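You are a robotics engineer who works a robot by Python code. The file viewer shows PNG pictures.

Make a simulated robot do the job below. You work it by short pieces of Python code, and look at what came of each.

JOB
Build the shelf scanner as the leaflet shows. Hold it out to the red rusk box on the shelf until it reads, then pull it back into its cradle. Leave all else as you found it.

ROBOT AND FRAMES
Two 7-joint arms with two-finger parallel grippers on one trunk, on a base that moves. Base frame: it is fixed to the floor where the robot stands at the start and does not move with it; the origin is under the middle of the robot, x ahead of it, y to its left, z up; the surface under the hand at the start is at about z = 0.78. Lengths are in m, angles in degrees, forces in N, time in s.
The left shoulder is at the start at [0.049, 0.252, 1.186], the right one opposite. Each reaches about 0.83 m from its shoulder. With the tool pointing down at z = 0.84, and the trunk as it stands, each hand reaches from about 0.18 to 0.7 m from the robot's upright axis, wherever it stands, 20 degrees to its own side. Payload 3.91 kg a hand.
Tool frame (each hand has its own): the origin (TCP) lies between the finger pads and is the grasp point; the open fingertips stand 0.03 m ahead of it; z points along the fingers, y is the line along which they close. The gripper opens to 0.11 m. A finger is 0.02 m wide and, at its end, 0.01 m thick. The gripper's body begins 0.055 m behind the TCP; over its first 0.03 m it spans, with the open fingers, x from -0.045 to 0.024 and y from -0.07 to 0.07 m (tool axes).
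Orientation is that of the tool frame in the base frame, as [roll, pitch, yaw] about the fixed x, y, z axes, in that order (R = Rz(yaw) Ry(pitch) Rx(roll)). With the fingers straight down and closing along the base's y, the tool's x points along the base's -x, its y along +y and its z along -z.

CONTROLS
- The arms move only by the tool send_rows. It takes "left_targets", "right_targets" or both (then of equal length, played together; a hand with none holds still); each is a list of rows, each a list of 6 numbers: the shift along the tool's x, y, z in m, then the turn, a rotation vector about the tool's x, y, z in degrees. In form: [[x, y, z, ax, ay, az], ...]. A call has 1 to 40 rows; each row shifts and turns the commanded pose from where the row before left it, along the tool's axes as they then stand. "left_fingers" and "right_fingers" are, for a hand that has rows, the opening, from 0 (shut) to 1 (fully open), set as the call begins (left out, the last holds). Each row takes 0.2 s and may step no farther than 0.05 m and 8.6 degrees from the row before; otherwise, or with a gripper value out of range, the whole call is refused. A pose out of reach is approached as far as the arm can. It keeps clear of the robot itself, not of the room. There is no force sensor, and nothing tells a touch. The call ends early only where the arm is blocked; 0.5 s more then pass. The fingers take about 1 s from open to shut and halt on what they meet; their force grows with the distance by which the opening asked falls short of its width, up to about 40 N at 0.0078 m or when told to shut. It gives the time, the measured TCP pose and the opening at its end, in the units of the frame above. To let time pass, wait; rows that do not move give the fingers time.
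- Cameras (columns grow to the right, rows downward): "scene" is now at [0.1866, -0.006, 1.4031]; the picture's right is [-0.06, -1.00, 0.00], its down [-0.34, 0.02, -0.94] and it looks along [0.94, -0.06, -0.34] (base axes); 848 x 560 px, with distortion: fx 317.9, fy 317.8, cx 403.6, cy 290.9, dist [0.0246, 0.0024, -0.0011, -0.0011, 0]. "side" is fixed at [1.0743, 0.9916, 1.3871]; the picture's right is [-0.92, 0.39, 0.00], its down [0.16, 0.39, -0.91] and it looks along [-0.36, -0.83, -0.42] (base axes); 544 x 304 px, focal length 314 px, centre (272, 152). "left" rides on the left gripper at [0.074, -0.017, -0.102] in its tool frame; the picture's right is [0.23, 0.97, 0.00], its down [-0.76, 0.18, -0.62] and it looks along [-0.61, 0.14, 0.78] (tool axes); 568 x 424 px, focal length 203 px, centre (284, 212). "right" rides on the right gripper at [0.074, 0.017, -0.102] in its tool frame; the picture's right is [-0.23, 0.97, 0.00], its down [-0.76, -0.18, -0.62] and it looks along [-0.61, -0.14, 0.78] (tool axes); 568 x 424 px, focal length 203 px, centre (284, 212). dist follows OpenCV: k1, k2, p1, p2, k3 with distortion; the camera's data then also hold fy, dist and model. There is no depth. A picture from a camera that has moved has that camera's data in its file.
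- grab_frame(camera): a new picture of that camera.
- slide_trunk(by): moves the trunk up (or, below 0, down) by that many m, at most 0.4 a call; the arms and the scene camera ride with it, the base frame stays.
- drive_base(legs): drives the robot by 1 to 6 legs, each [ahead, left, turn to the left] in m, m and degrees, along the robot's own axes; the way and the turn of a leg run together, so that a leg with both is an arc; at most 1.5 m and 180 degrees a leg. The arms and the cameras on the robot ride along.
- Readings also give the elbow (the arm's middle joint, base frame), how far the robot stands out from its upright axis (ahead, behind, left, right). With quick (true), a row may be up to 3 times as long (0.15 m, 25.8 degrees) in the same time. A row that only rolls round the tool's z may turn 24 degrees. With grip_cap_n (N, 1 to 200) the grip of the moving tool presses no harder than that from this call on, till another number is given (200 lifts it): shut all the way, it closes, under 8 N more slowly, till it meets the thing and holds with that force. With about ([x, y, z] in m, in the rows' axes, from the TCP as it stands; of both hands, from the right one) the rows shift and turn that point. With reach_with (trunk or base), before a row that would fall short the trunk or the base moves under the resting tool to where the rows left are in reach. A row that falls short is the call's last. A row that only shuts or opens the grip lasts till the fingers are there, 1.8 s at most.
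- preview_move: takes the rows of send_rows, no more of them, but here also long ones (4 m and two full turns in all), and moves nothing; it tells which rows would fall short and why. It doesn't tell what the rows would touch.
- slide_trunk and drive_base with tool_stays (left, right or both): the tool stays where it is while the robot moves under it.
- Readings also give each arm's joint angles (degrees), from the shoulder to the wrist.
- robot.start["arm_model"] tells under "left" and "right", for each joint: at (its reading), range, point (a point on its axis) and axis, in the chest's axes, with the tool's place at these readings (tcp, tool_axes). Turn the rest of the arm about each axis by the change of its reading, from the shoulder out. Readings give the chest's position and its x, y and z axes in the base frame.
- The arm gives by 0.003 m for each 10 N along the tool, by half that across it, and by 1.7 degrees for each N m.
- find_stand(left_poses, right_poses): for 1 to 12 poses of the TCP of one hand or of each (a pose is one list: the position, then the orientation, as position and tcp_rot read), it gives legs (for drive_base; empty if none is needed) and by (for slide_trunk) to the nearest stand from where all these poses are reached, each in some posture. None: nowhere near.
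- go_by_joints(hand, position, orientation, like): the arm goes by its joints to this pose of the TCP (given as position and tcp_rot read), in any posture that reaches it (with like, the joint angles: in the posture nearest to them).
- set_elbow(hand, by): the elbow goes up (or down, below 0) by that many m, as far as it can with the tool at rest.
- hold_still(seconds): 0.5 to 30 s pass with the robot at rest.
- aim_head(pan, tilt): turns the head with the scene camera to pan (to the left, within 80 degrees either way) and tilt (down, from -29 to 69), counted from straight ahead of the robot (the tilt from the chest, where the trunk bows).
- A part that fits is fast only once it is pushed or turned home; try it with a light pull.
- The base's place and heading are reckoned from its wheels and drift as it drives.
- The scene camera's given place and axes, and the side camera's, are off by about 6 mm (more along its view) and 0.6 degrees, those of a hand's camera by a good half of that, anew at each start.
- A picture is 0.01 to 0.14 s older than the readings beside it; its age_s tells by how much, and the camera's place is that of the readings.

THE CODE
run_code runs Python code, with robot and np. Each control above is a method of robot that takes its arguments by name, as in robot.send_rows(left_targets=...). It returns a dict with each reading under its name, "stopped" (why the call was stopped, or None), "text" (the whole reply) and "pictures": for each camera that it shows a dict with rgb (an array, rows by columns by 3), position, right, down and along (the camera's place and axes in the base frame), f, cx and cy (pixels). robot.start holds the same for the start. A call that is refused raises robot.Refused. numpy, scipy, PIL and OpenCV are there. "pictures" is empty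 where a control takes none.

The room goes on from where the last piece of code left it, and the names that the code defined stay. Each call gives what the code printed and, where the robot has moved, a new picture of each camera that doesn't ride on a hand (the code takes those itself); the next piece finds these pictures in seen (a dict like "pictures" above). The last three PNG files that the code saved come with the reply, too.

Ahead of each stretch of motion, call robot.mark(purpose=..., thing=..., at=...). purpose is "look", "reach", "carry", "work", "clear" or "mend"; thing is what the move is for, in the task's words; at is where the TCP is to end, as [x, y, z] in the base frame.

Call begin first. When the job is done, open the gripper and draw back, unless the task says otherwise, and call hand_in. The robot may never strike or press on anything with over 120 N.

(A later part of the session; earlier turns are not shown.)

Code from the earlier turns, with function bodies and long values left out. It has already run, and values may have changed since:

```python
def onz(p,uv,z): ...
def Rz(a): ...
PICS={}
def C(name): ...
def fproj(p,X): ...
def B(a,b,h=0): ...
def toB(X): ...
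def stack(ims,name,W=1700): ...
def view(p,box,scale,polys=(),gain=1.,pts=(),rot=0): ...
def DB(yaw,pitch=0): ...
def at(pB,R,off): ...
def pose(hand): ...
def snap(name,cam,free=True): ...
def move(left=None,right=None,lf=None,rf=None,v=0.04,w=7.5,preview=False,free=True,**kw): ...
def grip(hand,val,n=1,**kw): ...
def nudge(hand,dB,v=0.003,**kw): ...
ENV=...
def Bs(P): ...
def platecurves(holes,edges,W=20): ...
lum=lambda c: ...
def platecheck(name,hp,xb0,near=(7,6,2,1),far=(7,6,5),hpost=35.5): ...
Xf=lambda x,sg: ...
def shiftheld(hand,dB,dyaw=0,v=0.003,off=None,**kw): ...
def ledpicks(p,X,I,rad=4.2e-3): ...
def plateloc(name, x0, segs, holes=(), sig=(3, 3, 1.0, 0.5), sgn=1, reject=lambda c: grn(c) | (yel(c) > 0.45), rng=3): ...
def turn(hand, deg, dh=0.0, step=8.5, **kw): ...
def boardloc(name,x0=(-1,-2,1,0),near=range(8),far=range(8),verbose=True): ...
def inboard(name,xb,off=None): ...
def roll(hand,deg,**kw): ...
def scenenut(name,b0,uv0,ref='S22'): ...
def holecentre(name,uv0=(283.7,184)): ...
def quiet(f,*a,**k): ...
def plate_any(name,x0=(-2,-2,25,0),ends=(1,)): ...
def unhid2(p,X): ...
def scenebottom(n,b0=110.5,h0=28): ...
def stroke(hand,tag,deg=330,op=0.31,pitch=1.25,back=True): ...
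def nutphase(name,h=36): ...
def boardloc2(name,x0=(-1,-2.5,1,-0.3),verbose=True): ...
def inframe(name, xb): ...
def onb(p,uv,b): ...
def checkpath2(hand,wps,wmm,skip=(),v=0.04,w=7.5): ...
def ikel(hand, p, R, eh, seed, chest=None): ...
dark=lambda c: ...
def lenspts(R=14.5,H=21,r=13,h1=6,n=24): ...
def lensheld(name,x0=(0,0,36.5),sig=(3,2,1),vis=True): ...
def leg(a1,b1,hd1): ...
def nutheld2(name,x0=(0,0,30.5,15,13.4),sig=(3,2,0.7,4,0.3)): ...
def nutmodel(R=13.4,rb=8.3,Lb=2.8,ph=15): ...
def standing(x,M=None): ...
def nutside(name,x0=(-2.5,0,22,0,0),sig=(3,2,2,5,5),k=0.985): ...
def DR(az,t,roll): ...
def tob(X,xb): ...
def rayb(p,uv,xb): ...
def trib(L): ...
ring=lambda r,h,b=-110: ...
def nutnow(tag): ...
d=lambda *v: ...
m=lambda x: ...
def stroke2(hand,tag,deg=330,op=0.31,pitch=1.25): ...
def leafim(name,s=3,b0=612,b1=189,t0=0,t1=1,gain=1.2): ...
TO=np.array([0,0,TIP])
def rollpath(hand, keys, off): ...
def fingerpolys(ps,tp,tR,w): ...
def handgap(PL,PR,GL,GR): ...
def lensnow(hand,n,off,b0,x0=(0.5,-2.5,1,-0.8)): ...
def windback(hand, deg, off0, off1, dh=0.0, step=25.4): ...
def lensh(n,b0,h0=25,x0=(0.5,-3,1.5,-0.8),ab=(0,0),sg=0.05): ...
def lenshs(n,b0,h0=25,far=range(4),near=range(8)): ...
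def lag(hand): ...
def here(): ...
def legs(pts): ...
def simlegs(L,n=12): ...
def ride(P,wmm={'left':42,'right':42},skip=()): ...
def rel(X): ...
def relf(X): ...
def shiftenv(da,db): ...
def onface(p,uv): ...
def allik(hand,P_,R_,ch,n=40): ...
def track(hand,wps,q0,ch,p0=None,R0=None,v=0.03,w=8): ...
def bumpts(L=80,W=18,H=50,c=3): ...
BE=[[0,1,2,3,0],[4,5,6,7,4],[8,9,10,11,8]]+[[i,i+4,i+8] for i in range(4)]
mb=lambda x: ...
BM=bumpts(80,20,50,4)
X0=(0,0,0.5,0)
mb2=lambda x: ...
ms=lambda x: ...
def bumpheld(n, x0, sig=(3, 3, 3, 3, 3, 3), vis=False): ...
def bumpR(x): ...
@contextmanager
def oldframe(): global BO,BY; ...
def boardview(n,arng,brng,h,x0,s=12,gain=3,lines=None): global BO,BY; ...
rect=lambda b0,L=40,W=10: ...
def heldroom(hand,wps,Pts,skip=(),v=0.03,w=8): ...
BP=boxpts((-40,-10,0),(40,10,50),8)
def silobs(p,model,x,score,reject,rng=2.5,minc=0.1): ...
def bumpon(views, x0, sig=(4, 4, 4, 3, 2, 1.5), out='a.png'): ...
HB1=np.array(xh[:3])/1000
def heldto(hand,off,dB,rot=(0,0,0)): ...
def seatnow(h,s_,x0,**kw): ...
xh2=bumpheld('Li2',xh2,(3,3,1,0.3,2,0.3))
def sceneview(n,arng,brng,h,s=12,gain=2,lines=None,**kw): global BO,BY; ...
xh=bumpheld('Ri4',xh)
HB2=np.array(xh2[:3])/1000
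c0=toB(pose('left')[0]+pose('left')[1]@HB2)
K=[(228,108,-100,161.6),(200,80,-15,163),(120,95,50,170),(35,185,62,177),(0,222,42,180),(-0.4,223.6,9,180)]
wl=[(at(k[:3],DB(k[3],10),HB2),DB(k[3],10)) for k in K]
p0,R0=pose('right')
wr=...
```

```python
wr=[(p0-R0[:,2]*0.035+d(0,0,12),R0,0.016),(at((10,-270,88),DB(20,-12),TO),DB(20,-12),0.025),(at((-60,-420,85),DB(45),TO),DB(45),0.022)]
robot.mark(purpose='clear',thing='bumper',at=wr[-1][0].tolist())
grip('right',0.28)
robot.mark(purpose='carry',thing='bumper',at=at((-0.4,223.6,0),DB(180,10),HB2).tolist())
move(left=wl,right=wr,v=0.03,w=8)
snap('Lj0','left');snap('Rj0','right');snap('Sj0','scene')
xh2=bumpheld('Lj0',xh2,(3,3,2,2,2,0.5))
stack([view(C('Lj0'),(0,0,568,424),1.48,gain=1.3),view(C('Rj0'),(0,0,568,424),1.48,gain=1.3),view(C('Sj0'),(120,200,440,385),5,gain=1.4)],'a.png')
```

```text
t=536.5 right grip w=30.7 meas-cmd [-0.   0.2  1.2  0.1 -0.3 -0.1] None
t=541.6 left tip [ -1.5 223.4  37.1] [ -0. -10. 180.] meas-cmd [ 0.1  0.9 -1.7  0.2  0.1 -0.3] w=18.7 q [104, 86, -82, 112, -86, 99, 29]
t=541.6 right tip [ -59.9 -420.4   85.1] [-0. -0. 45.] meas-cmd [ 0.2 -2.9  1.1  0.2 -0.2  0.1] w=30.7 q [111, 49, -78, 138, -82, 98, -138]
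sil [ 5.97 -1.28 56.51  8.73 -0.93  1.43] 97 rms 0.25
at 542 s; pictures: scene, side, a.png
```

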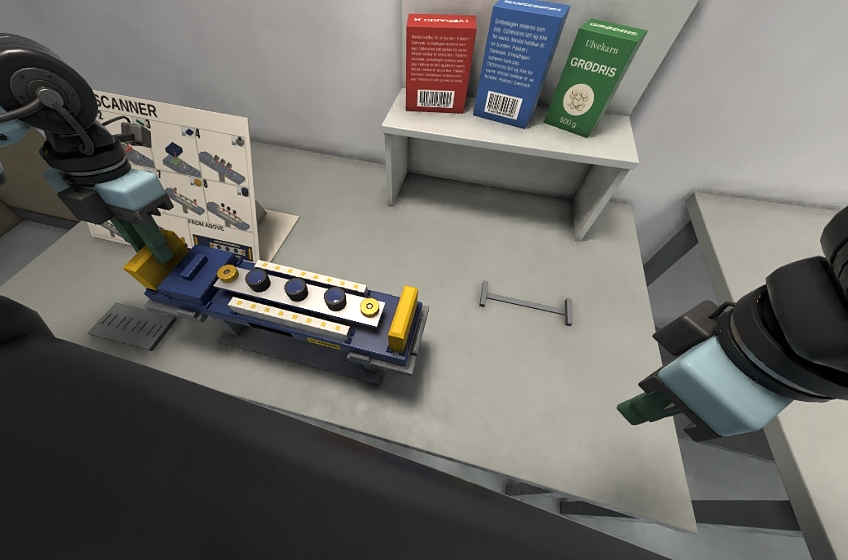

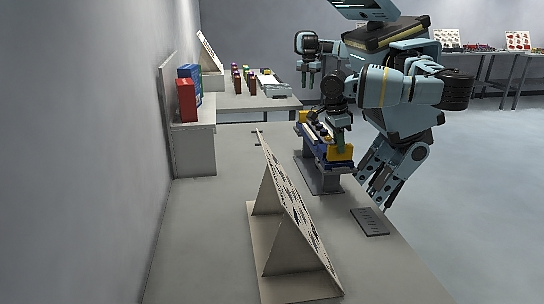

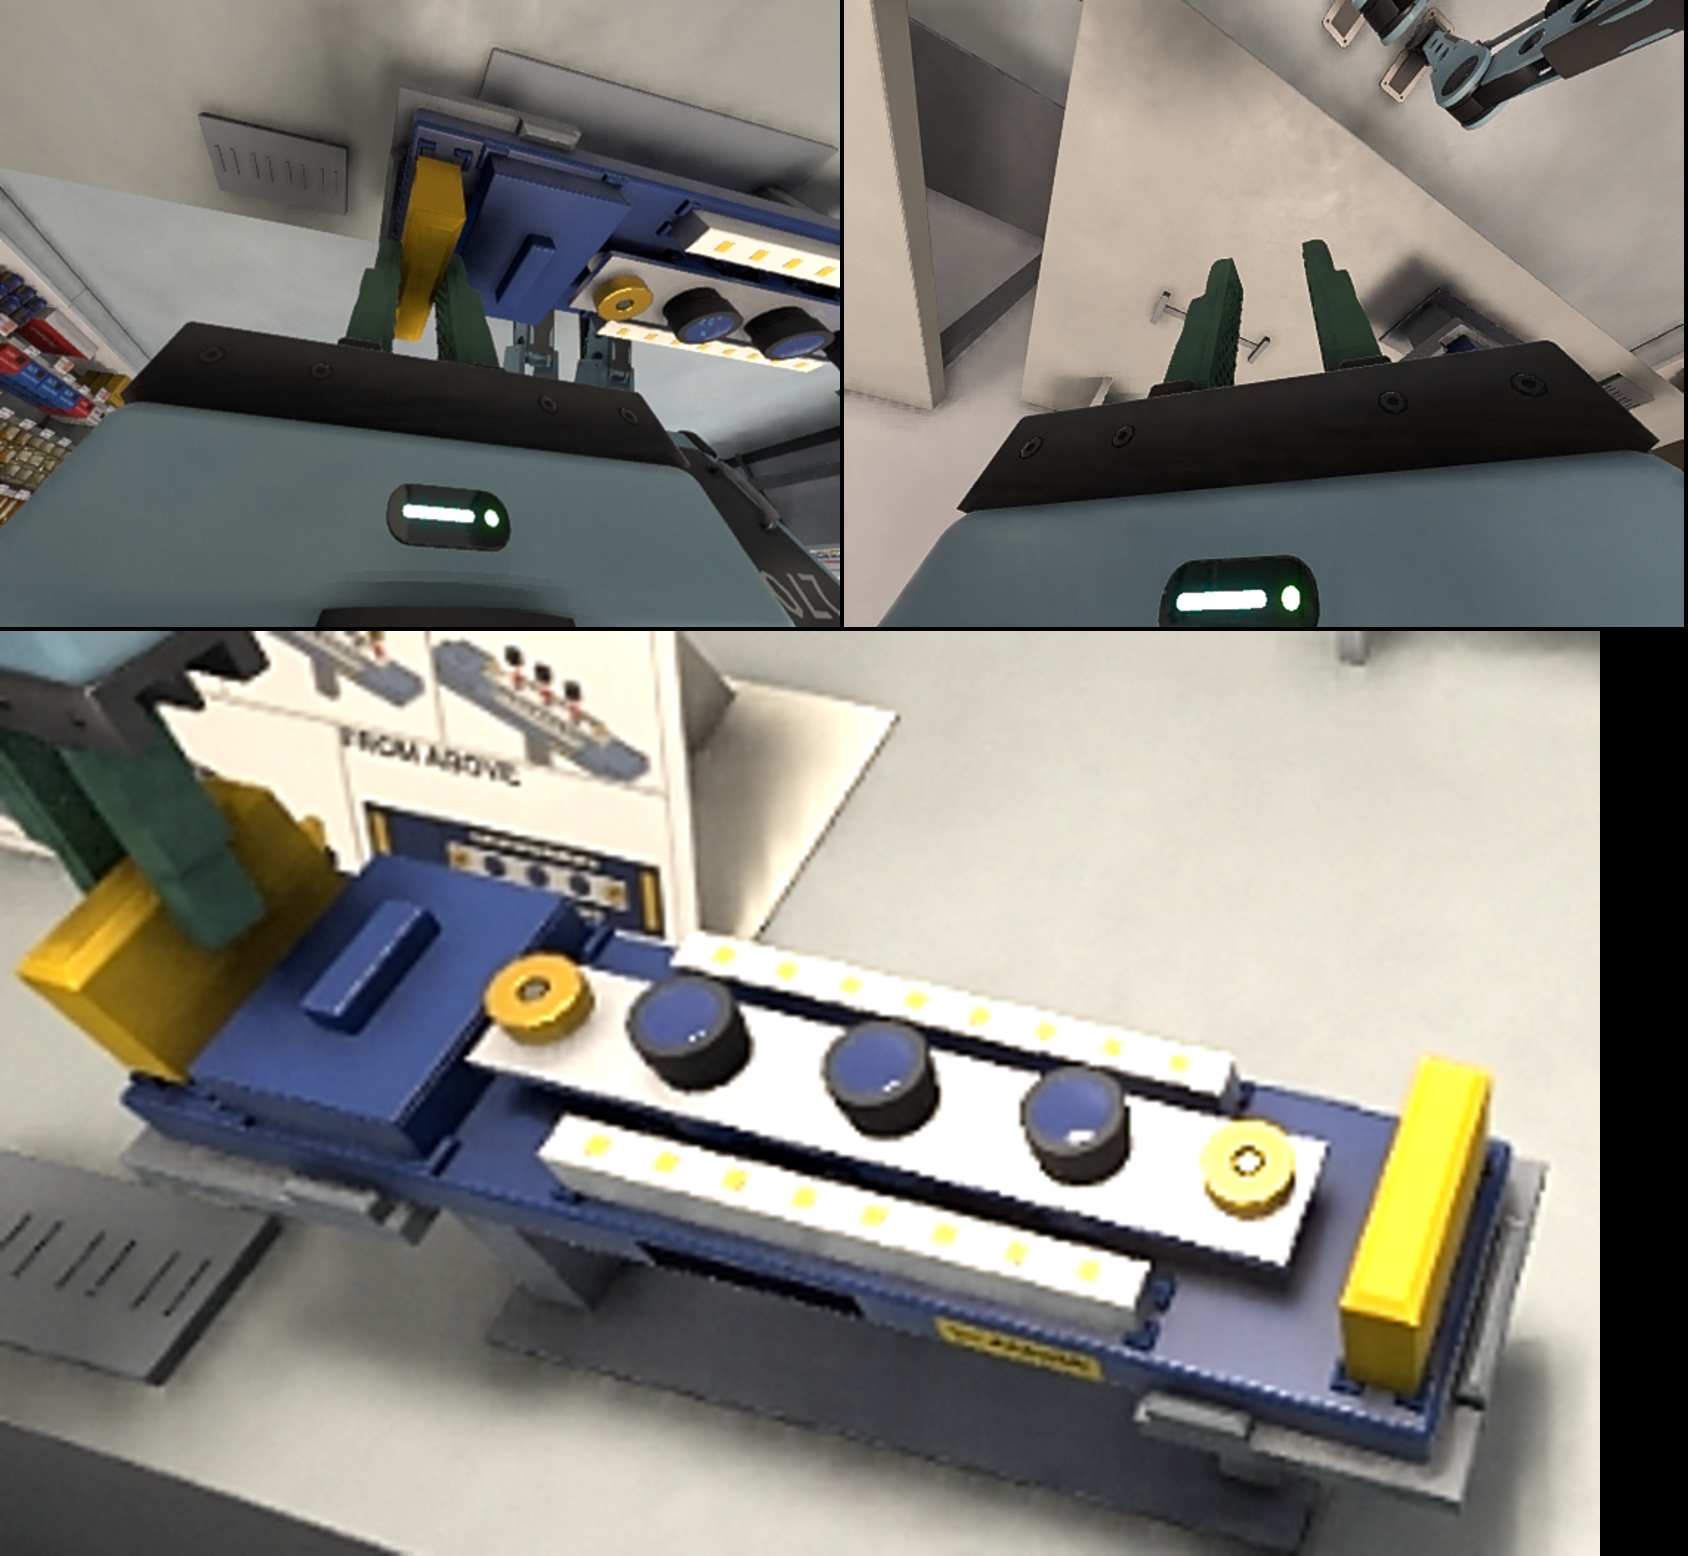

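```python
xb=boardloc2('Lj0',X0);xs=boardloc('Sj0',(0.9,2,-1,0))
p=C('Lj0');tp,tR=p['tcp'];c=tob(tp+tR@HB2,xb);print(np.round(c,2))
xB=bumpon([('Lj0',xb),('Sj0',xs)],(*c,0,0,0),sig=(4,4,4,1,1,0.5),out='b.png')
def guides(a0,b0,hs=(0,4.5),g=0.3,t=3,l=6):
    out=[]
    for sa in(1,-1):
        for sb in(1,-1):
            A,Bq=40+g,10+g
            P=np.array([(A,Bq),(A-l,Bq),(A-l,Bq+t),(A+t,Bq+t),(A+t,Bq-l),(A,Bq-l),(A,Bq)])*[sa,sb]+[a0,b0]
            for h in hs: out.append(np.c_[P,np.full(7,h)])
    return out
def showseat(n,xb,a0,b0,bx,sc=14,gain=2.2,hs=(0,4.5)):
    p=C(n);return [view(p,bx,sc,gain=gain),view(p,bx,sc,gain=gain,polys=[fproj(p,Bs(G@Rz(xb[3]).T+xb[:3])) for G in guides(a0,b0,hs)])]
stack(showseat('Lj0',xb,-0.4,223.6,(272,84,330,125)),'a.png')
```

```text
Lj0 board [ 2.63 -1.98  3.02  0.35] [0, 1, 2, 3, 4, 5, 6, 7] [5, 6, 7] med 0.13
Sj0 board [ 1.2   1.99 -0.97  0.02] 8 8 med 0.07
[ -1.61 226.03   5.42]
bumper [ -2.11 227.04   4.95   1.76   1.23  -1.63] [97, 59] rms 0.47
at 542 s; pictures: b.png, a.png
```

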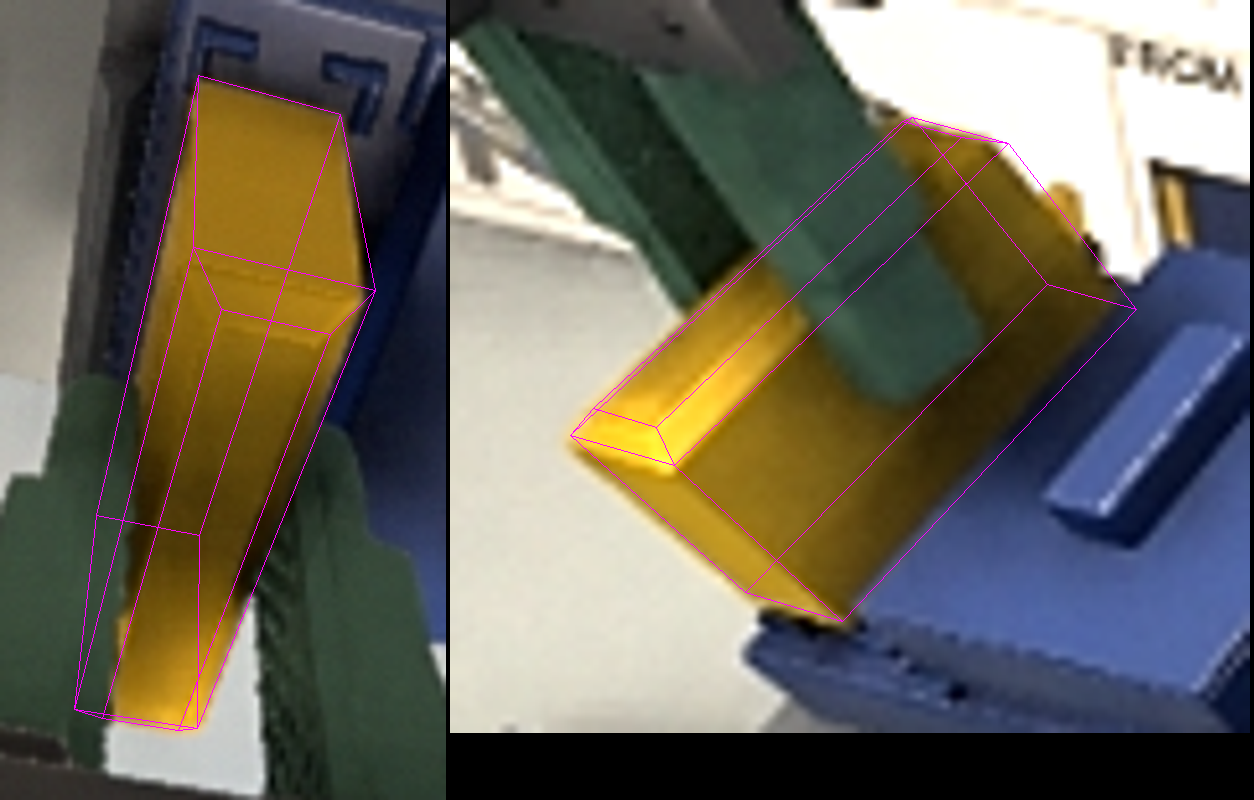

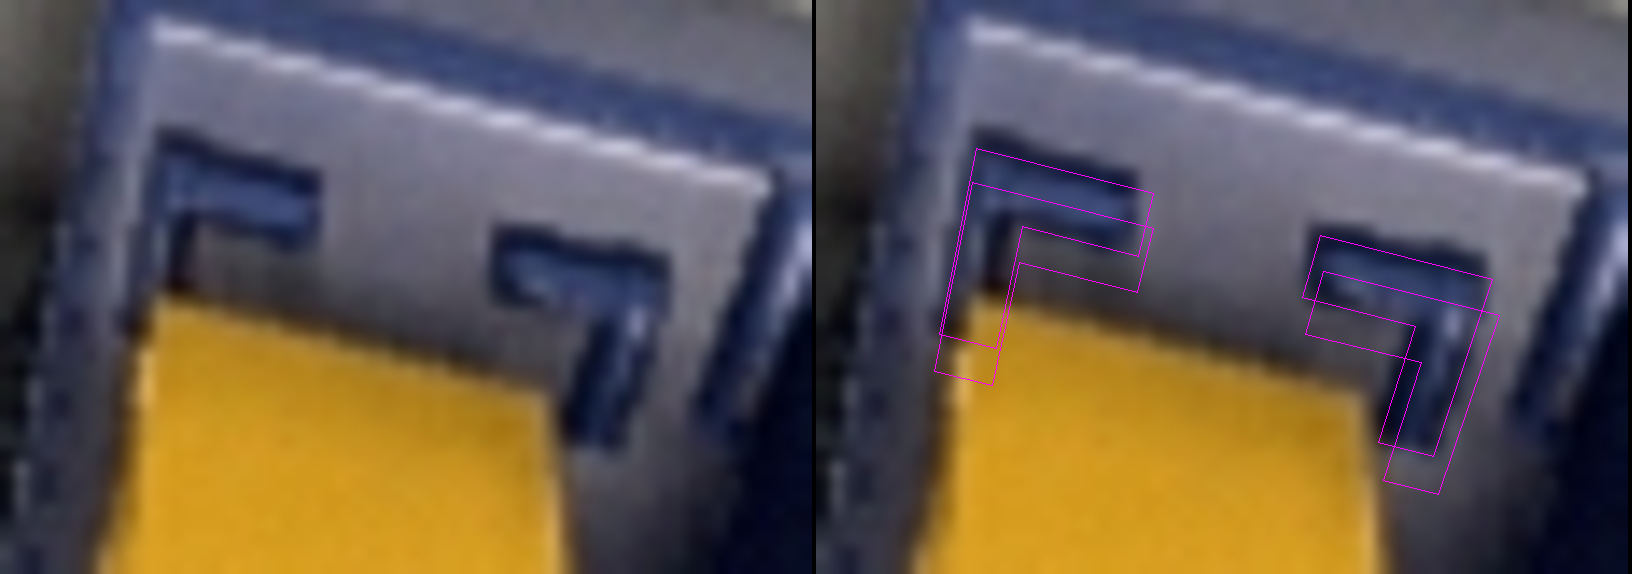

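```python
pts=[(160,128),(322,175),(495,226),(671,264),(563,440),(615,452)]
for h0 in(0.3,-1.5):
    G=np.array([toB(onz(p,(272+u/14,84+v/14),B(0,0,h0)[2])) for u,v in pts]);print(h0,np.round(G[:,:2],1).tolist())
print('bumper in hand frame',np.round(toB(tp+tR@HB2),2))
Pb=toB(tp+(BM@bumpR([6.03,-0.41,56.61,9.84,0,-0.22]).T+[6.03,-0.41,56.61])@tR.T/1000);print(np.round(Pb[:4],1))
uv=fproj(p,Bs(Pb));view(p,(255,90,335,240),5.5,polys=[uv[e] for e in BE],gain=1.6).save('a.png')
# same, from the two bottom corners seen
print([np.round(toB(onz(p,(272+u/14,84+v/14),B(0,0,Pb[0,2])[2])),1) for u,v in((158,297),(548,398))])
```

```text
0.3 [[44.1, 235.3], [43.9, 226.9], [43.6, 217.8], [44.0, 208.5], [34.3, 211.1], [34.4, 208.2]]
-1.5 [[43.5, 235.2], [43.3, 226.8], [43.0, 217.5], [43.4, 208.2], [33.6, 210.7], [33.6, 207.8]]
bumper in hand frame [ -0.35 224.04   8.44]
[[ 39.7 234.    8.3]
 [ 39.6 214.    8.3]
 [-40.4 214.1   8.6]
 [-40.3 234.1   8.5]]
[array([ 39.3, 234. ,   8.3]), array([ 39.2, 213.9,   8.3])]
at 542 s; pictures: a.png
```

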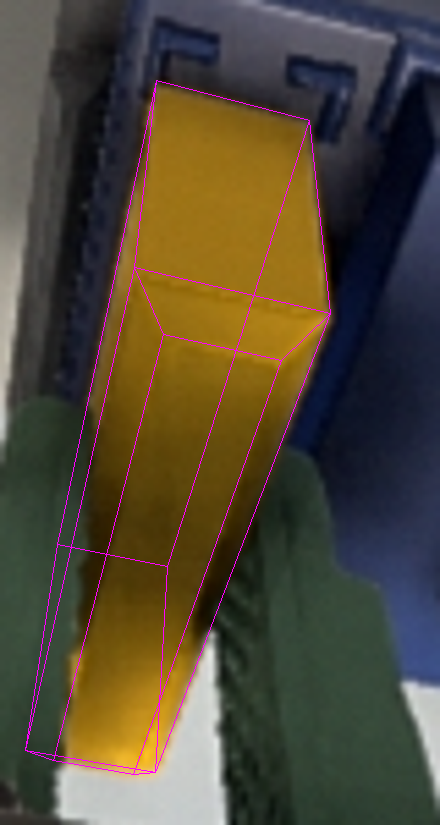

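```python
nudge('left',(0.7,-1.9,-2.6),0.0015)
snap('Lj1','left');p=C('Lj1');tp,tR=p['tcp'];print(np.round(toB(tp+tR@HB2),2))
XI=np.zeros(4)
stack([view(p,(272,84,330,125),14,gain=2.2),view(p,(272,84,330,125),14,gain=2.2,polys=[fproj(p,Bs(G)) for G in guides(0.5,221.9,(0.3,),g=0.4)])],'a.png')
```

```text
t=542.5 left tip [ -0.6 221.8  34.4] [ -0.1 -10.  179.9] meas-cmd [ 0.4  2.4 -0.8  0.2  0.1 -0.2] w=18.7 q [103, 86, -82, 113, -86, 99, 30]
[  0.54 222.83   5.99]
at 542 s; pictures: scene, side, a.png
```

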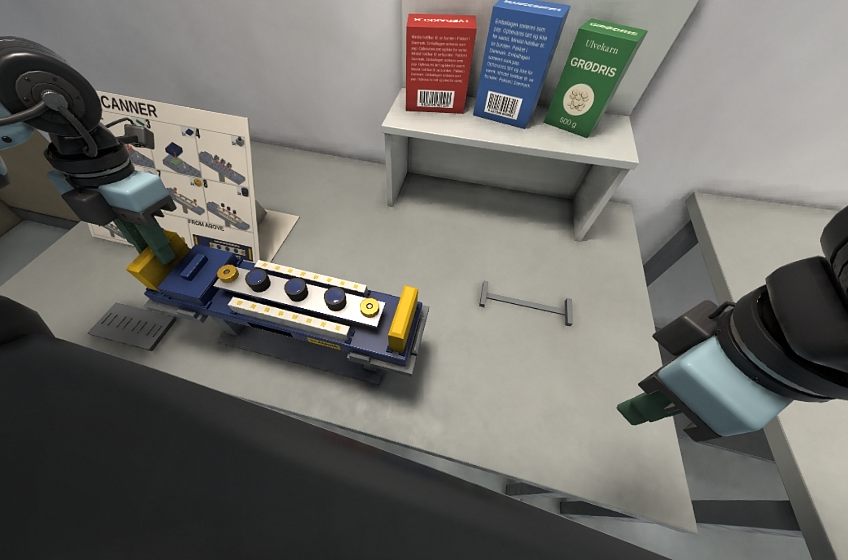

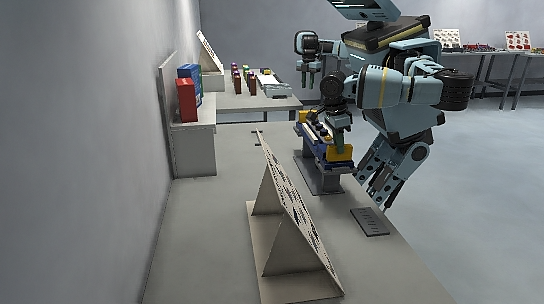

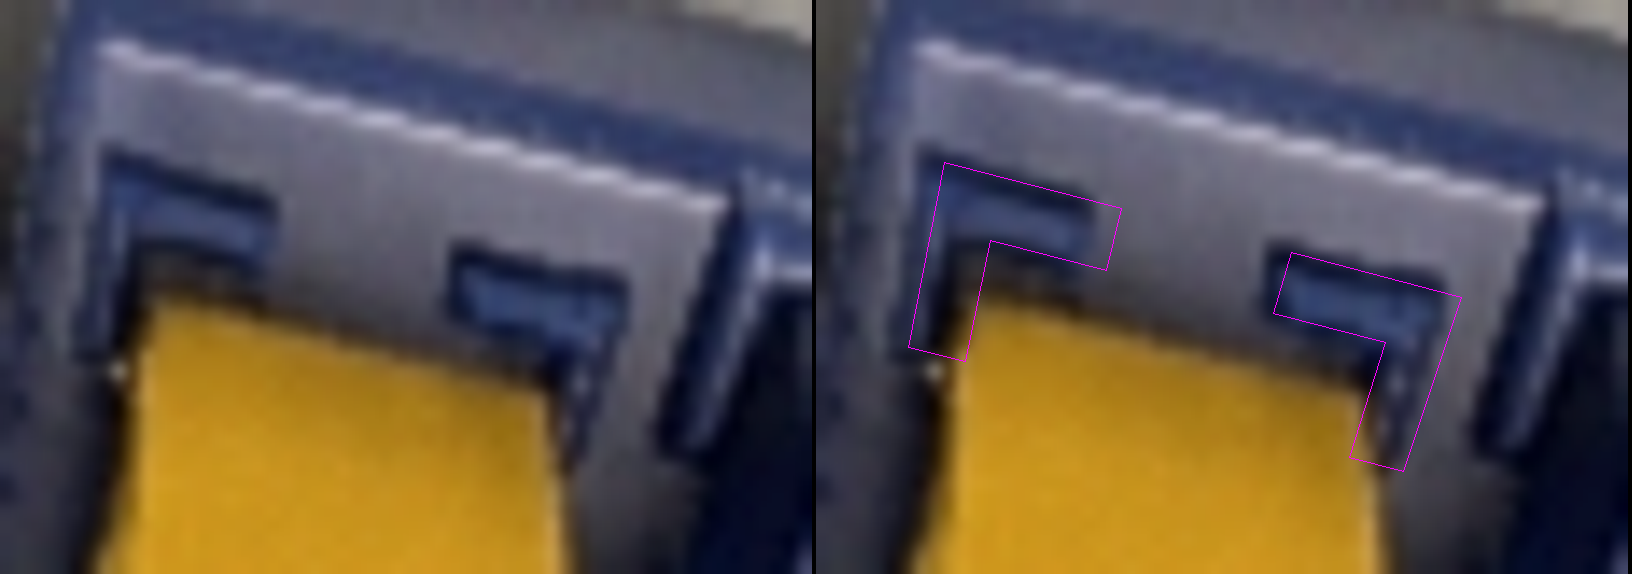

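```python
nudge('left',(0.2,0.2,-6.5),0.0015,free=False)
snap('Lj2','left',False);p=C('Lj2');tp,tR=p['tcp'];print(np.round(toB(tp+tR@HB2),2))
stack([view(C(n),(272,84,330,125),14,gain=2.2) for n in('Lj1','Lj2')],'a.png')
```

```text
t=543.6 left tip [ -0.4 222.   27.9] [ -0.1 -10.  179.9] meas-cmd [ 0.   0.5  2.7  0.1  0.2 -0.1] w=18.7 q [103, 85, -82, 112, -86, 98, 29]
[  0.49 223.03   2.36]
at 544 s; pictures: scene, side, a.png
```

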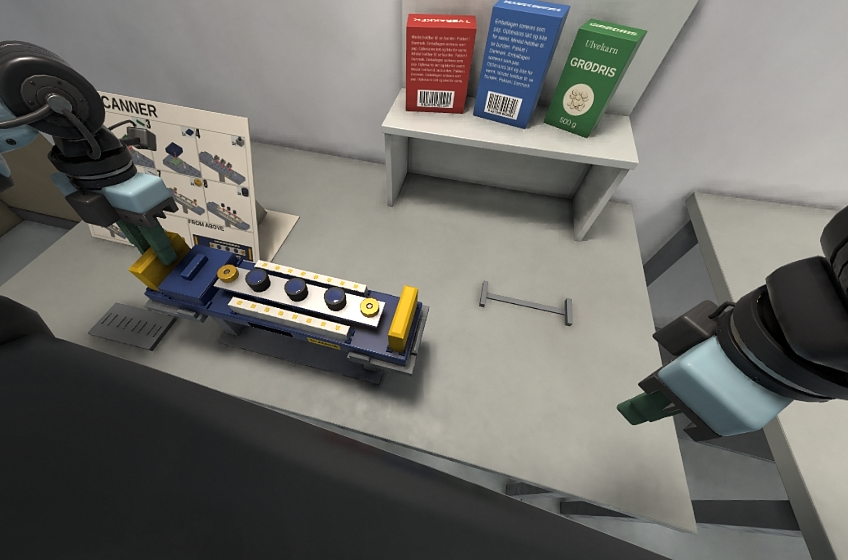

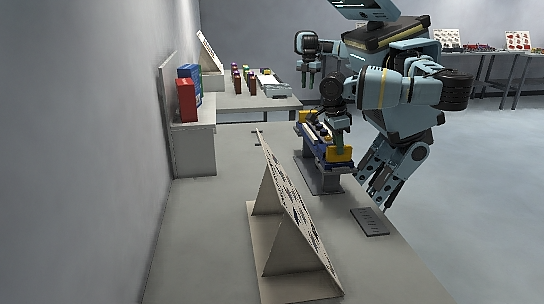

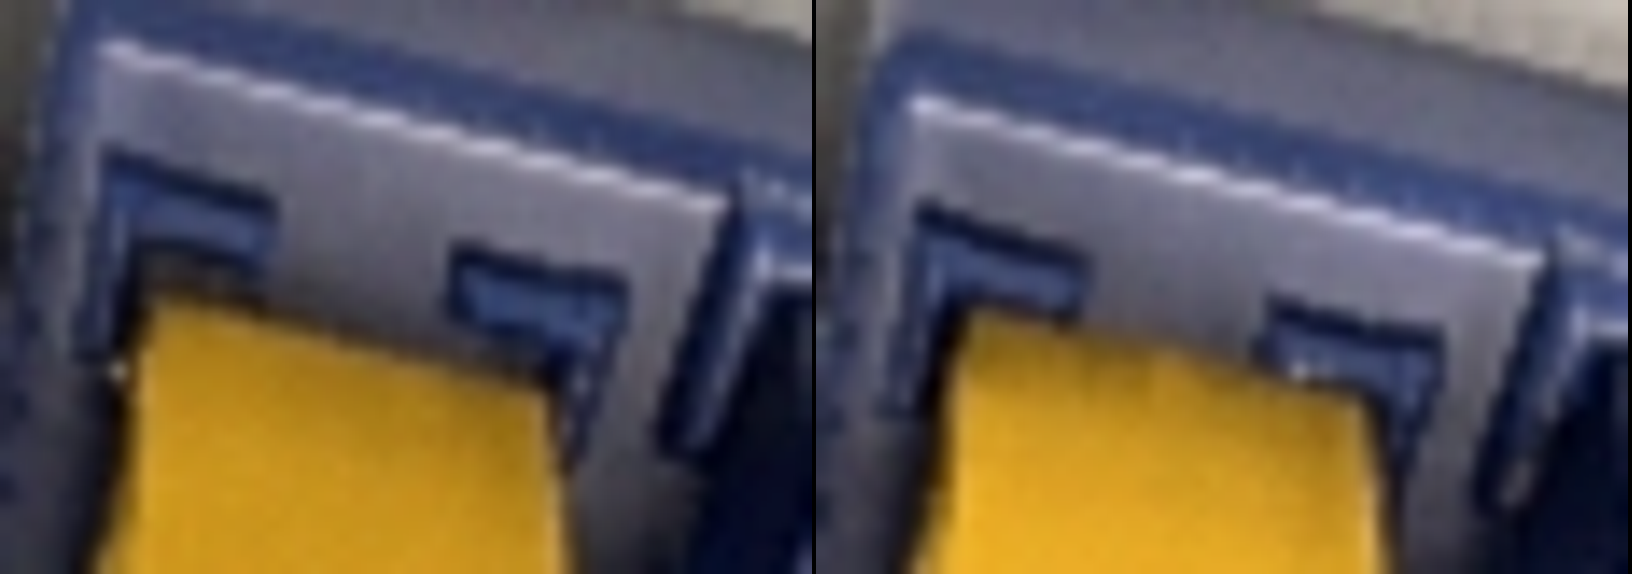

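```python
robot.mark(purpose='work',thing='bumper',at=(pose('left')[0]+d(0,0,-9)).tolist())
nudge('left',(0,0,-9),0.0023,free=False)
snap('Lj3','left',False);p=C('Lj3');tp,tR=p['tcp'];print(np.round(toB(tp+tR@HB2),2));snap('Sj3','scene')
stack([view(C(n),(272,84,330,125),14,gain=2.2) for n in('Lj2','Lj3')],'a.png')
for n in('Lj0','Lj1','Lj2','Lj3'):
    xb=boardloc2(n,X0,verbose=False);tp,tR=C(n)['tcp'];print(n,np.round(tob(tp+tR@HB2,xb),2))
```

```text
t=544.5 left tip [ -0.4 222.   18.9] [ -0.1 -10.  179.9] meas-cmd [-0.   0.4 11.6  0.2  0.1 -0.1] w=18.7 q [102, 85, -82, 112, -86, 98, 29]
[  0.58 223.09   2.26]
Lj0 [ -1.61 226.03   5.42]
Lj1 [ -0.88 223.7    3.11]
Lj2 [  0.35 223.82  -0.  ]
Lj3 [  0.32 224.07   0.29]
at 545 s; pictures: scene, side, a.png
```

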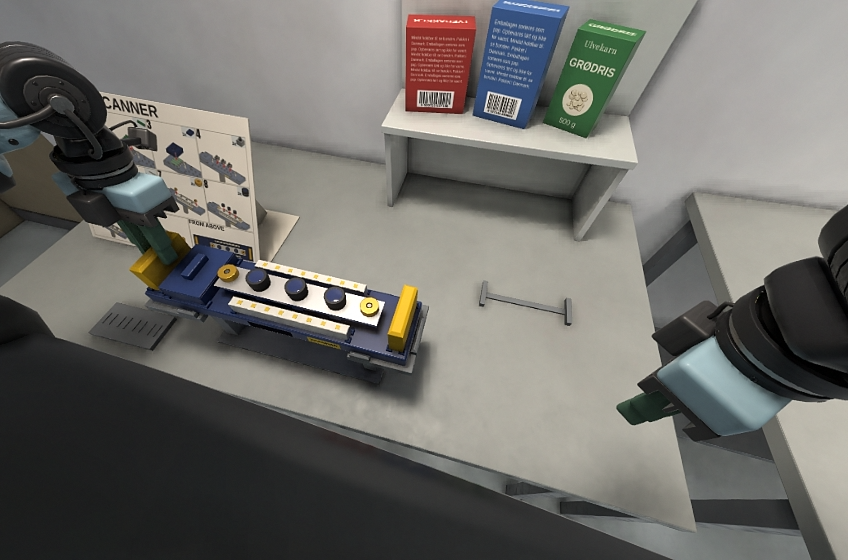

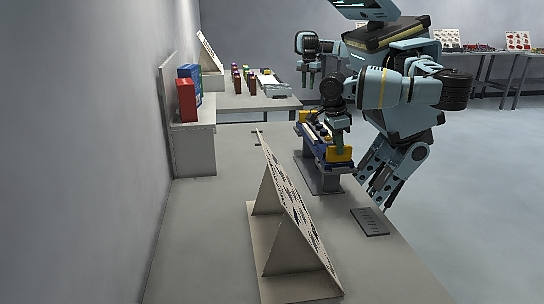

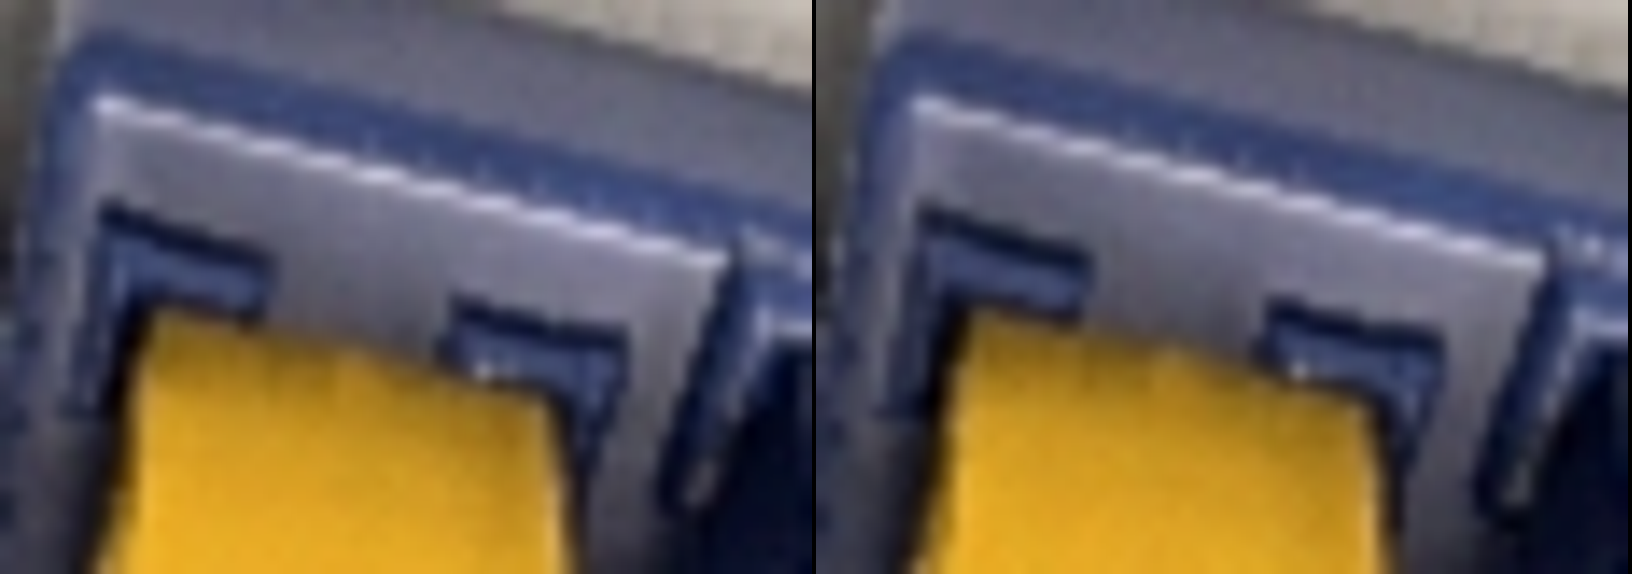

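```python
nudge('left',(0,0,-4.5),0.0023,free=False)
snap('Lj4','left',False);p=C('Lj4');tp,tR=p['tcp'];print(np.round(toB(tp+tR@HB2),2))
nudge('left',(0,0,15.2),0.012,free=False);snap('Lj5','left',False);snap('Sj5','scene')
stack([view(C(n),(272,84,330,125),9,gain=2.2) for n in('Lj3','Lj4','Lj5')]+[view(C('Sj5'),(120,220,440,385),5,gain=1.4)],'a.png')
```

```text
t=545.3 left tip [ -0.4 222.   14.4] [ -0.1 -10.  179.9] meas-cmd [ 0.1  0.9 16.   0.4 -0.  -0.2] w=18.7 q [102, 85, -82, 112, -87, 98, 29]
[  0.87 223.76   2.21]
t=546.1 left tip [ -0.4 222.   29.6] [ -0.1 -10.  179.9] meas-cmd [ 0.1  0.9  0.8  0.4 -0.  -0.2] w=18.7 q [102, 85, -82, 112, -86, 98, 30]
at 546 s; pictures: scene, side, a.png
```

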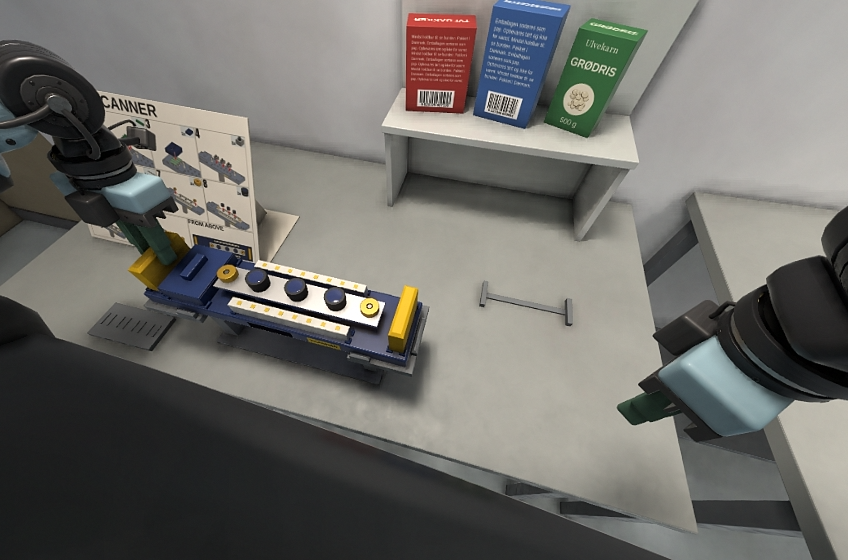

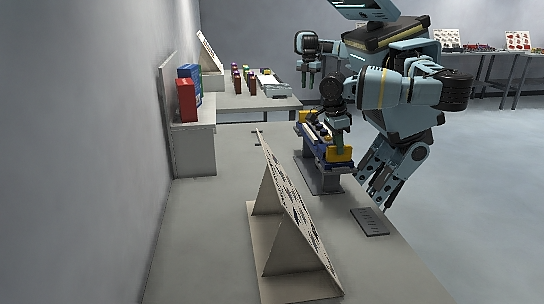

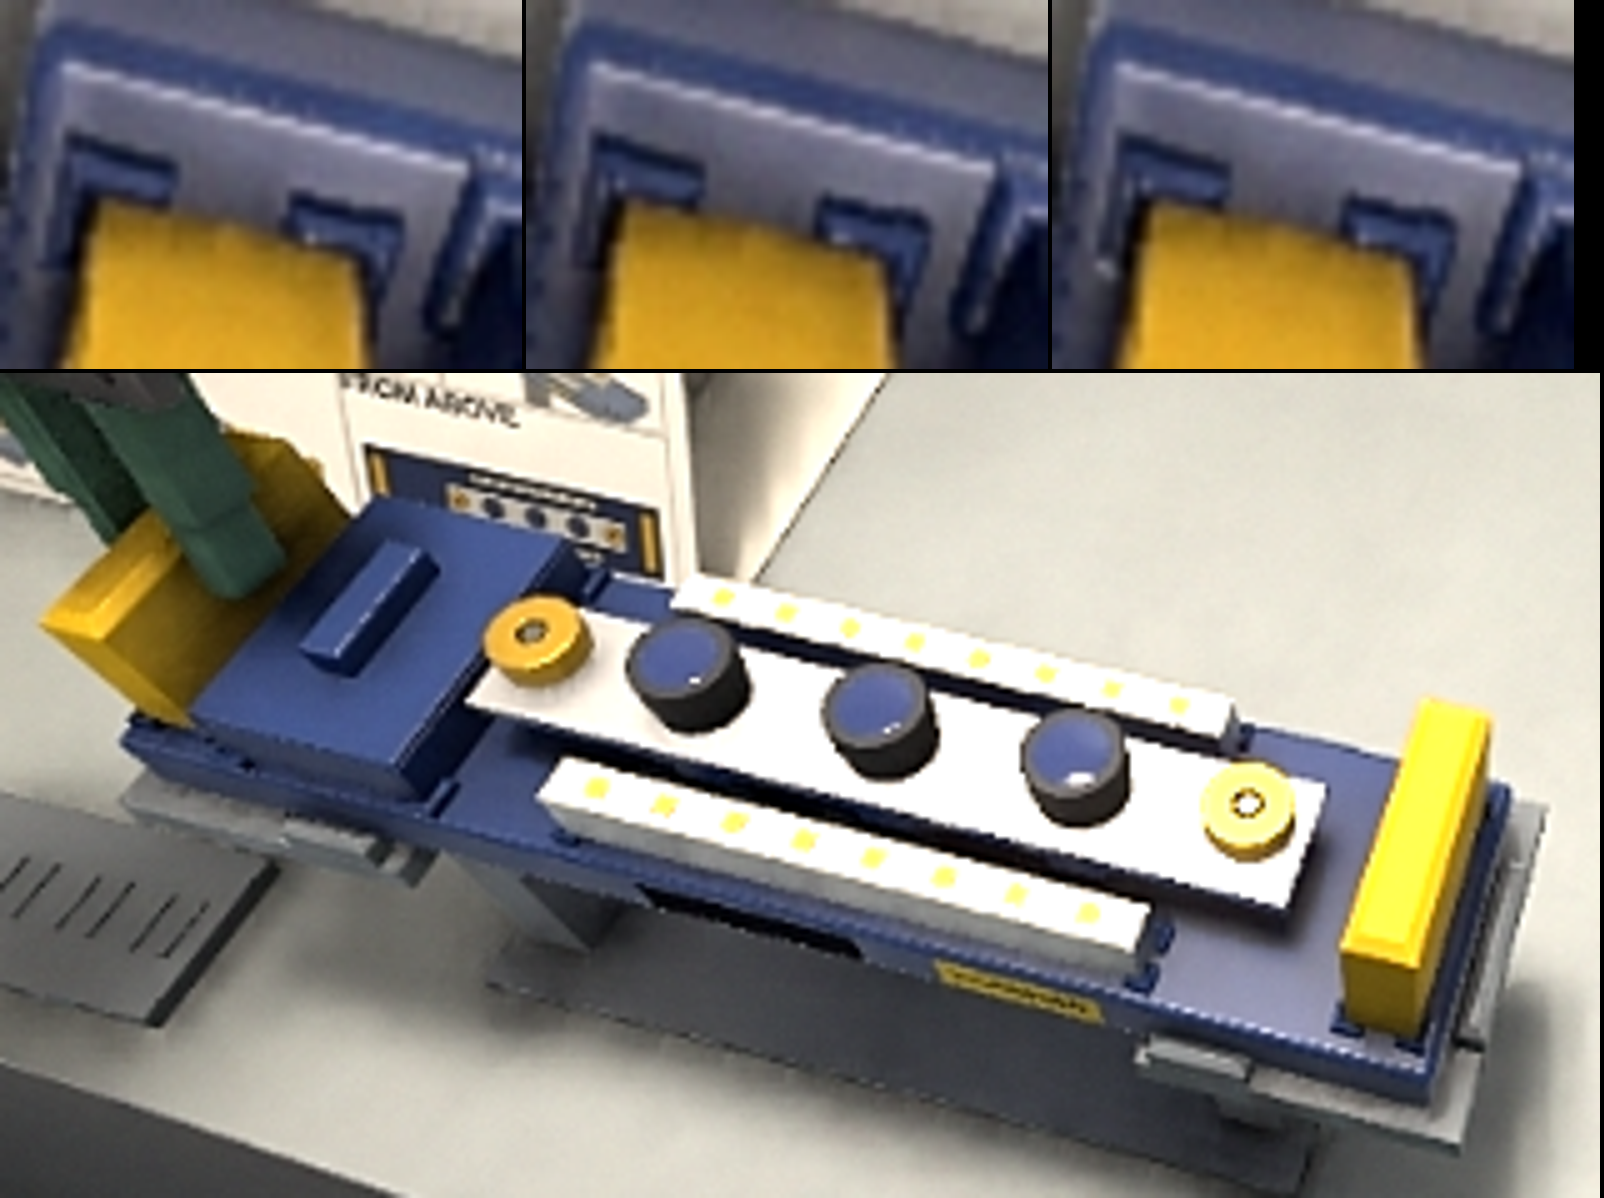

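```python
with oldframe():
    for n in['Lh1','Lp1','Lq1','Lh2','Lp2','Lq2','Lh3b','Lp3','Lq3','Lr3','Lp3b','Lq3b']+['Ls%d'%i for i in range(9)]+['Lt%d'%i for i in range(8)]+['Lup','Luq','Ld2','Ld3','Ld4','Ld5','Ld6','Lm2','Lm3','Lm4','Lm5p','Lm5q','Lm6','Lm7','Ln2','Ln3p','Rm3','Rm4','Rm5p','Lb3','Lb4','Lb5','Lc4']:
        tp,tR=C(n)['tcp'];print(n,np.round(toB(tp+tR@TO),1),'free' if 'ch' in PICS[n] else '')
import linecache
hits=[]
for i in range(1,300):
    L=linecache.getlines('code%d'%i)
    if any(('Lm5q' in l or 'Lm6' in l or 'Ld5' in l or 'Lq3' in l or 'Lb5' in l) and 'snap' in l for l in L): hits.append(i);print('-----',i);print(''.join(L)[:1100])
```

```text
Lh1 [ 10.7 168.3  21.8] free
Lp1 [ 10.7 167.5  12.5] 
Lq1 [ 11.2 167.9  13.3] 
Lh2 [ -8.4 166.9  22.7] free
Lp2 [ -8.5 168.6  12.1] 
Lq2 [ -8.7 168.2  12.5] 
Lh3b [-32.3 166.8  21.3] free
Lp3 [-32.3 168.3  10.3] 
Lq3 [-33.4 167.9  13.4] 
Lr3 [-33.7 167.1  12.5] free
Lp3b [-33.6 167.2  10.4] 
Lq3b [-33.  167.6  14.6] 
Ls0 [-31.  167.2  22.1] free
Ls1 [-30.5 167.3  16.9] 
Ls2 [-30.5 167.9  21.9] free
Ls3 [-30.5 168.5  11.2] 
Ls4 [-30.7 168.2  13.5] 
Ls5 [-30.5 167.2  16.6] 
Ls6 [-29.9 168.2  13.9] 
Ls7 [-30.2 167.9  10.7] 
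Ls8 [-28.8 168.4  14.7] 
Lt0 [-32.2 167.6  21.8] free
Lt1 [-29.  167.4  11.5] 
Lt2 [-30.  169.5  21.5] free
Lt3 [-29.9 169.7  18.2] 
Lt4 [-29.9 169.8  22.2] free
Lt5 [-29.7 167.8  12.7] free
Lt6 [-29.5 167.6  12.1] 
Lt7 [-29.4 167.6  15.8] 
Lup [-28.4 167.6  11.5] 
Luq [-29.8 167.2  15.5] 
Ld2 [ -1.3 169.1  46.4] free
Ld3 [ -0.4 167.   32.8] 
Ld4 [ -0.9 167.8  29.3] 
Ld5 [ -0.9 167.7  29.2] 
Ld6 [ -0.7 167.8  29.4] 
Lm2 [ 0.3  1.4 24.4] free
Lm3 [ 0.2 -1.  21.4] free
Lm4 [-0.3  0.3 15.4] free
Lm5p [-0.2 -0.5 11.5] 
Lm5q [ 0.1 -0.6 12.9] 
Lm6 [-0.6 -0.6 16.1] 
Lm7 [ 0.3 -0.6 11.4] 
Ln2 [-1.2 59.7 17.6] free
Ln3p [-0.1 59.7 10.8] 
Rm3 [  1.1 -57.5  22.5] free
Rm4 [  0.4 -60.2  17.4] free
Rm5p [  0.1 -59.6  12.7] 
Lb3 [-35.5  -1.7  23. ] free
Lb4 [-36.3  -1.4  16.3] free
Lb5 [-36.6  -1.6  12. ] 
Lc4 [35.8 -4.2  9.3] 
----- 56

robot.mark(purpose='work',thing='cell 4',at=at((-30,BAYB,10),DB(0),[-0.003,0,0.032]).tolist())
nudge('left',(0,0,-3.0),0.005,free=False);grip('left',0.49)
nudge('left',(0,0,2.8),0.005,free=False)
snap('Lr3','left');follow(['Lp3'],'Lr3',BAYPTS,0.7)
r=grip('left',0.0)
nudge('left',(0,0,-11),0.004,free=False)
snap('Lp3b','left',False);follow(['Lp3'],'Lp3b',BAYPTS,0.7)
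nudge('left',(0,0,13),0.007,free=False)
snap('Lq3b','left',False);follow(['Lp3b'],'Lq3b',BAYPTS,0.7)
stack([view(C(n),(200,110,370,230),3.2,gain=2.4) for n in('Lr3','Lp3b','Lq3b')],'a.png')

----- 76

r=nudge('left',(0,0.3,-12),0.004,free=False)
p=snap('Ld4','left',False);d=follow(['Ld3'],'Ld4',MIDPTS+ENDPTS,0.72)
if d[2]<8:
    r=nudge('left',(0,0,-(10.5-d[2])),0.004,free=False)
    p=snap('Ld5','left',False);d=follow(['Ld3','Ld4'],'Ld5',MIDPTS+ENDPTS,0.72);p=C('Ld5')
else: p=C('Ld4')
view(p,(200,60,400,230),5,wire(p,box((0,167.9,0),(89,67.5,23))),2.2).save('a.png')

----- 77

r=nudge('left',(0,0,-3.5),0.004,free=False)
p=snap('Ld5','left',False);d=follow(['Ld4'],'Ld5',MIDPTS+ENDPTS,0.72)
r=nudge('left',(0,0,d[2]+3.5),0.008,free=False)
p=snap('Ld6','left',False);d=follow(['Ld5'],'Ld6',MIDPTS+ENDPTS,0.72)
U3=dict(rib=(289,155),lidFL=(247,101),lidNL=(236,208),post=(351,188),lip=(295,88))
shifts('Ld4','Ld5',U3);shifts('Ld5','Ld6',U3)

----- 86

nudge('left',(0,0,2.5),0.008,free=False)
snap('Lm6','left',False);follow(['Lm5q'],'Lm6',MIDPTS,0.72)
U4=dict(mod=(283,194),edge=(268,165),g1=(268,150),g2=(307,158))
shifts('Lm4','Lm5p',U4);shifts('Lm5p','Lm5q',U4);shifts('Lm5p','Lm6',U4)

----- 117
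p0,R=pose('left')
robot.mark(purpose='work',thing='light bar',at=(p0-[0,0,0.0053]).tolist())
move(left=[(p0+Rz(BY)@np.array([0,-0.1,-15.5])/1000,R,0.004)],free=False)
snap('Lb5','left',False);d1=follow(['Lb4'],'Lb5',MPTS,0.8);p=C('Lb5');hx5=barheld('Lb5',hx)
print(np.round(barends(p,hx5),1),'force',(d1[2]-d[2])*3.3)
a=ortho_im(p,(-55,55),(-100,70),5,9,gain=1.6,step=10);a.save('/tmp/a.png')
s_=grab('scene');view(s_,(300,300,460,400),9,gain=1.5).save('/tmp/b.png')
----- 291
with oldframe():
    for n in['Lh1','Lp1','Lq1','Lh2','Lp2','Lq2','Lh3b','Lp3','Lq3','Lr3','Lp3b','Lq3b']+['Ls%d'%i for i in range(9)]+['Lt%d'%i for i in range(8)]+['Lup','Luq','Ld2','Ld3','Ld4','Ld5','Ld6','Lm2','Lm3','Lm4','Lm5p','Lm5q','Lm6','Lm7','Ln2','Ln3p','Rm3','Rm4','Rm5p','Lb3','Lb4','Lb5','Lc4']:
        tp,tR=C(n)['tcp'];print(n,np.round(toB(tp+tR@TO),1),'free' if 'ch' in PICS[n] else '')
import linecache
hits=[]
for i in range(1,300):
    L=linecache.getlines('code%d'%i)
    if any(('Lm5q' in l or 'Lm6' in l or 'Ld5' in l or 'Lq3' in l or 'Lb5' in l) and 'snap' in l for l in L): hits.append(i);print('-----',i);print(''.join(L)[:1100])
at 546 s; pictures: none, as the robot has not moved
```

```python
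nudge('left',(0,0,2.9),0.003,free=False);snap('Lj6','left',False);snap('Sj6','scene')
for n in('Lj5','Lj6'):
    xb=boardloc2(n,X0,verbose=False);tp,tR=C(n)['tcp'];print(n,np.round(toB(tp+tR@HB2),2),np.round(tob(tp+tR@HB2,xb),2))
stack([view(C(n),(262,60,400,140),6,gain=2.0) for n in('Lj5','Lj6')]+[view(C(n),(120,240,200,320),10,gain=1.6) for n in('Sj5','Sj6')],'a.png')
```

```text
t=546.6 left tip [ -0.4 222.   32.5] [ -0.1 -10.  179.9] meas-cmd [-1.1  0.5 -1.7  0.3 -0.  -0.1] w=18.7 q [102, 86, -82, 113, -86, 98, 30]
Lj5 [  0.83 223.71   2.21] [  0.42 224.52   0.34]
Lj6 [ -0.39 223.26   2.58] [  0.44 224.39   0.37]
at 547 s; pictures: scene, side, a.png
```

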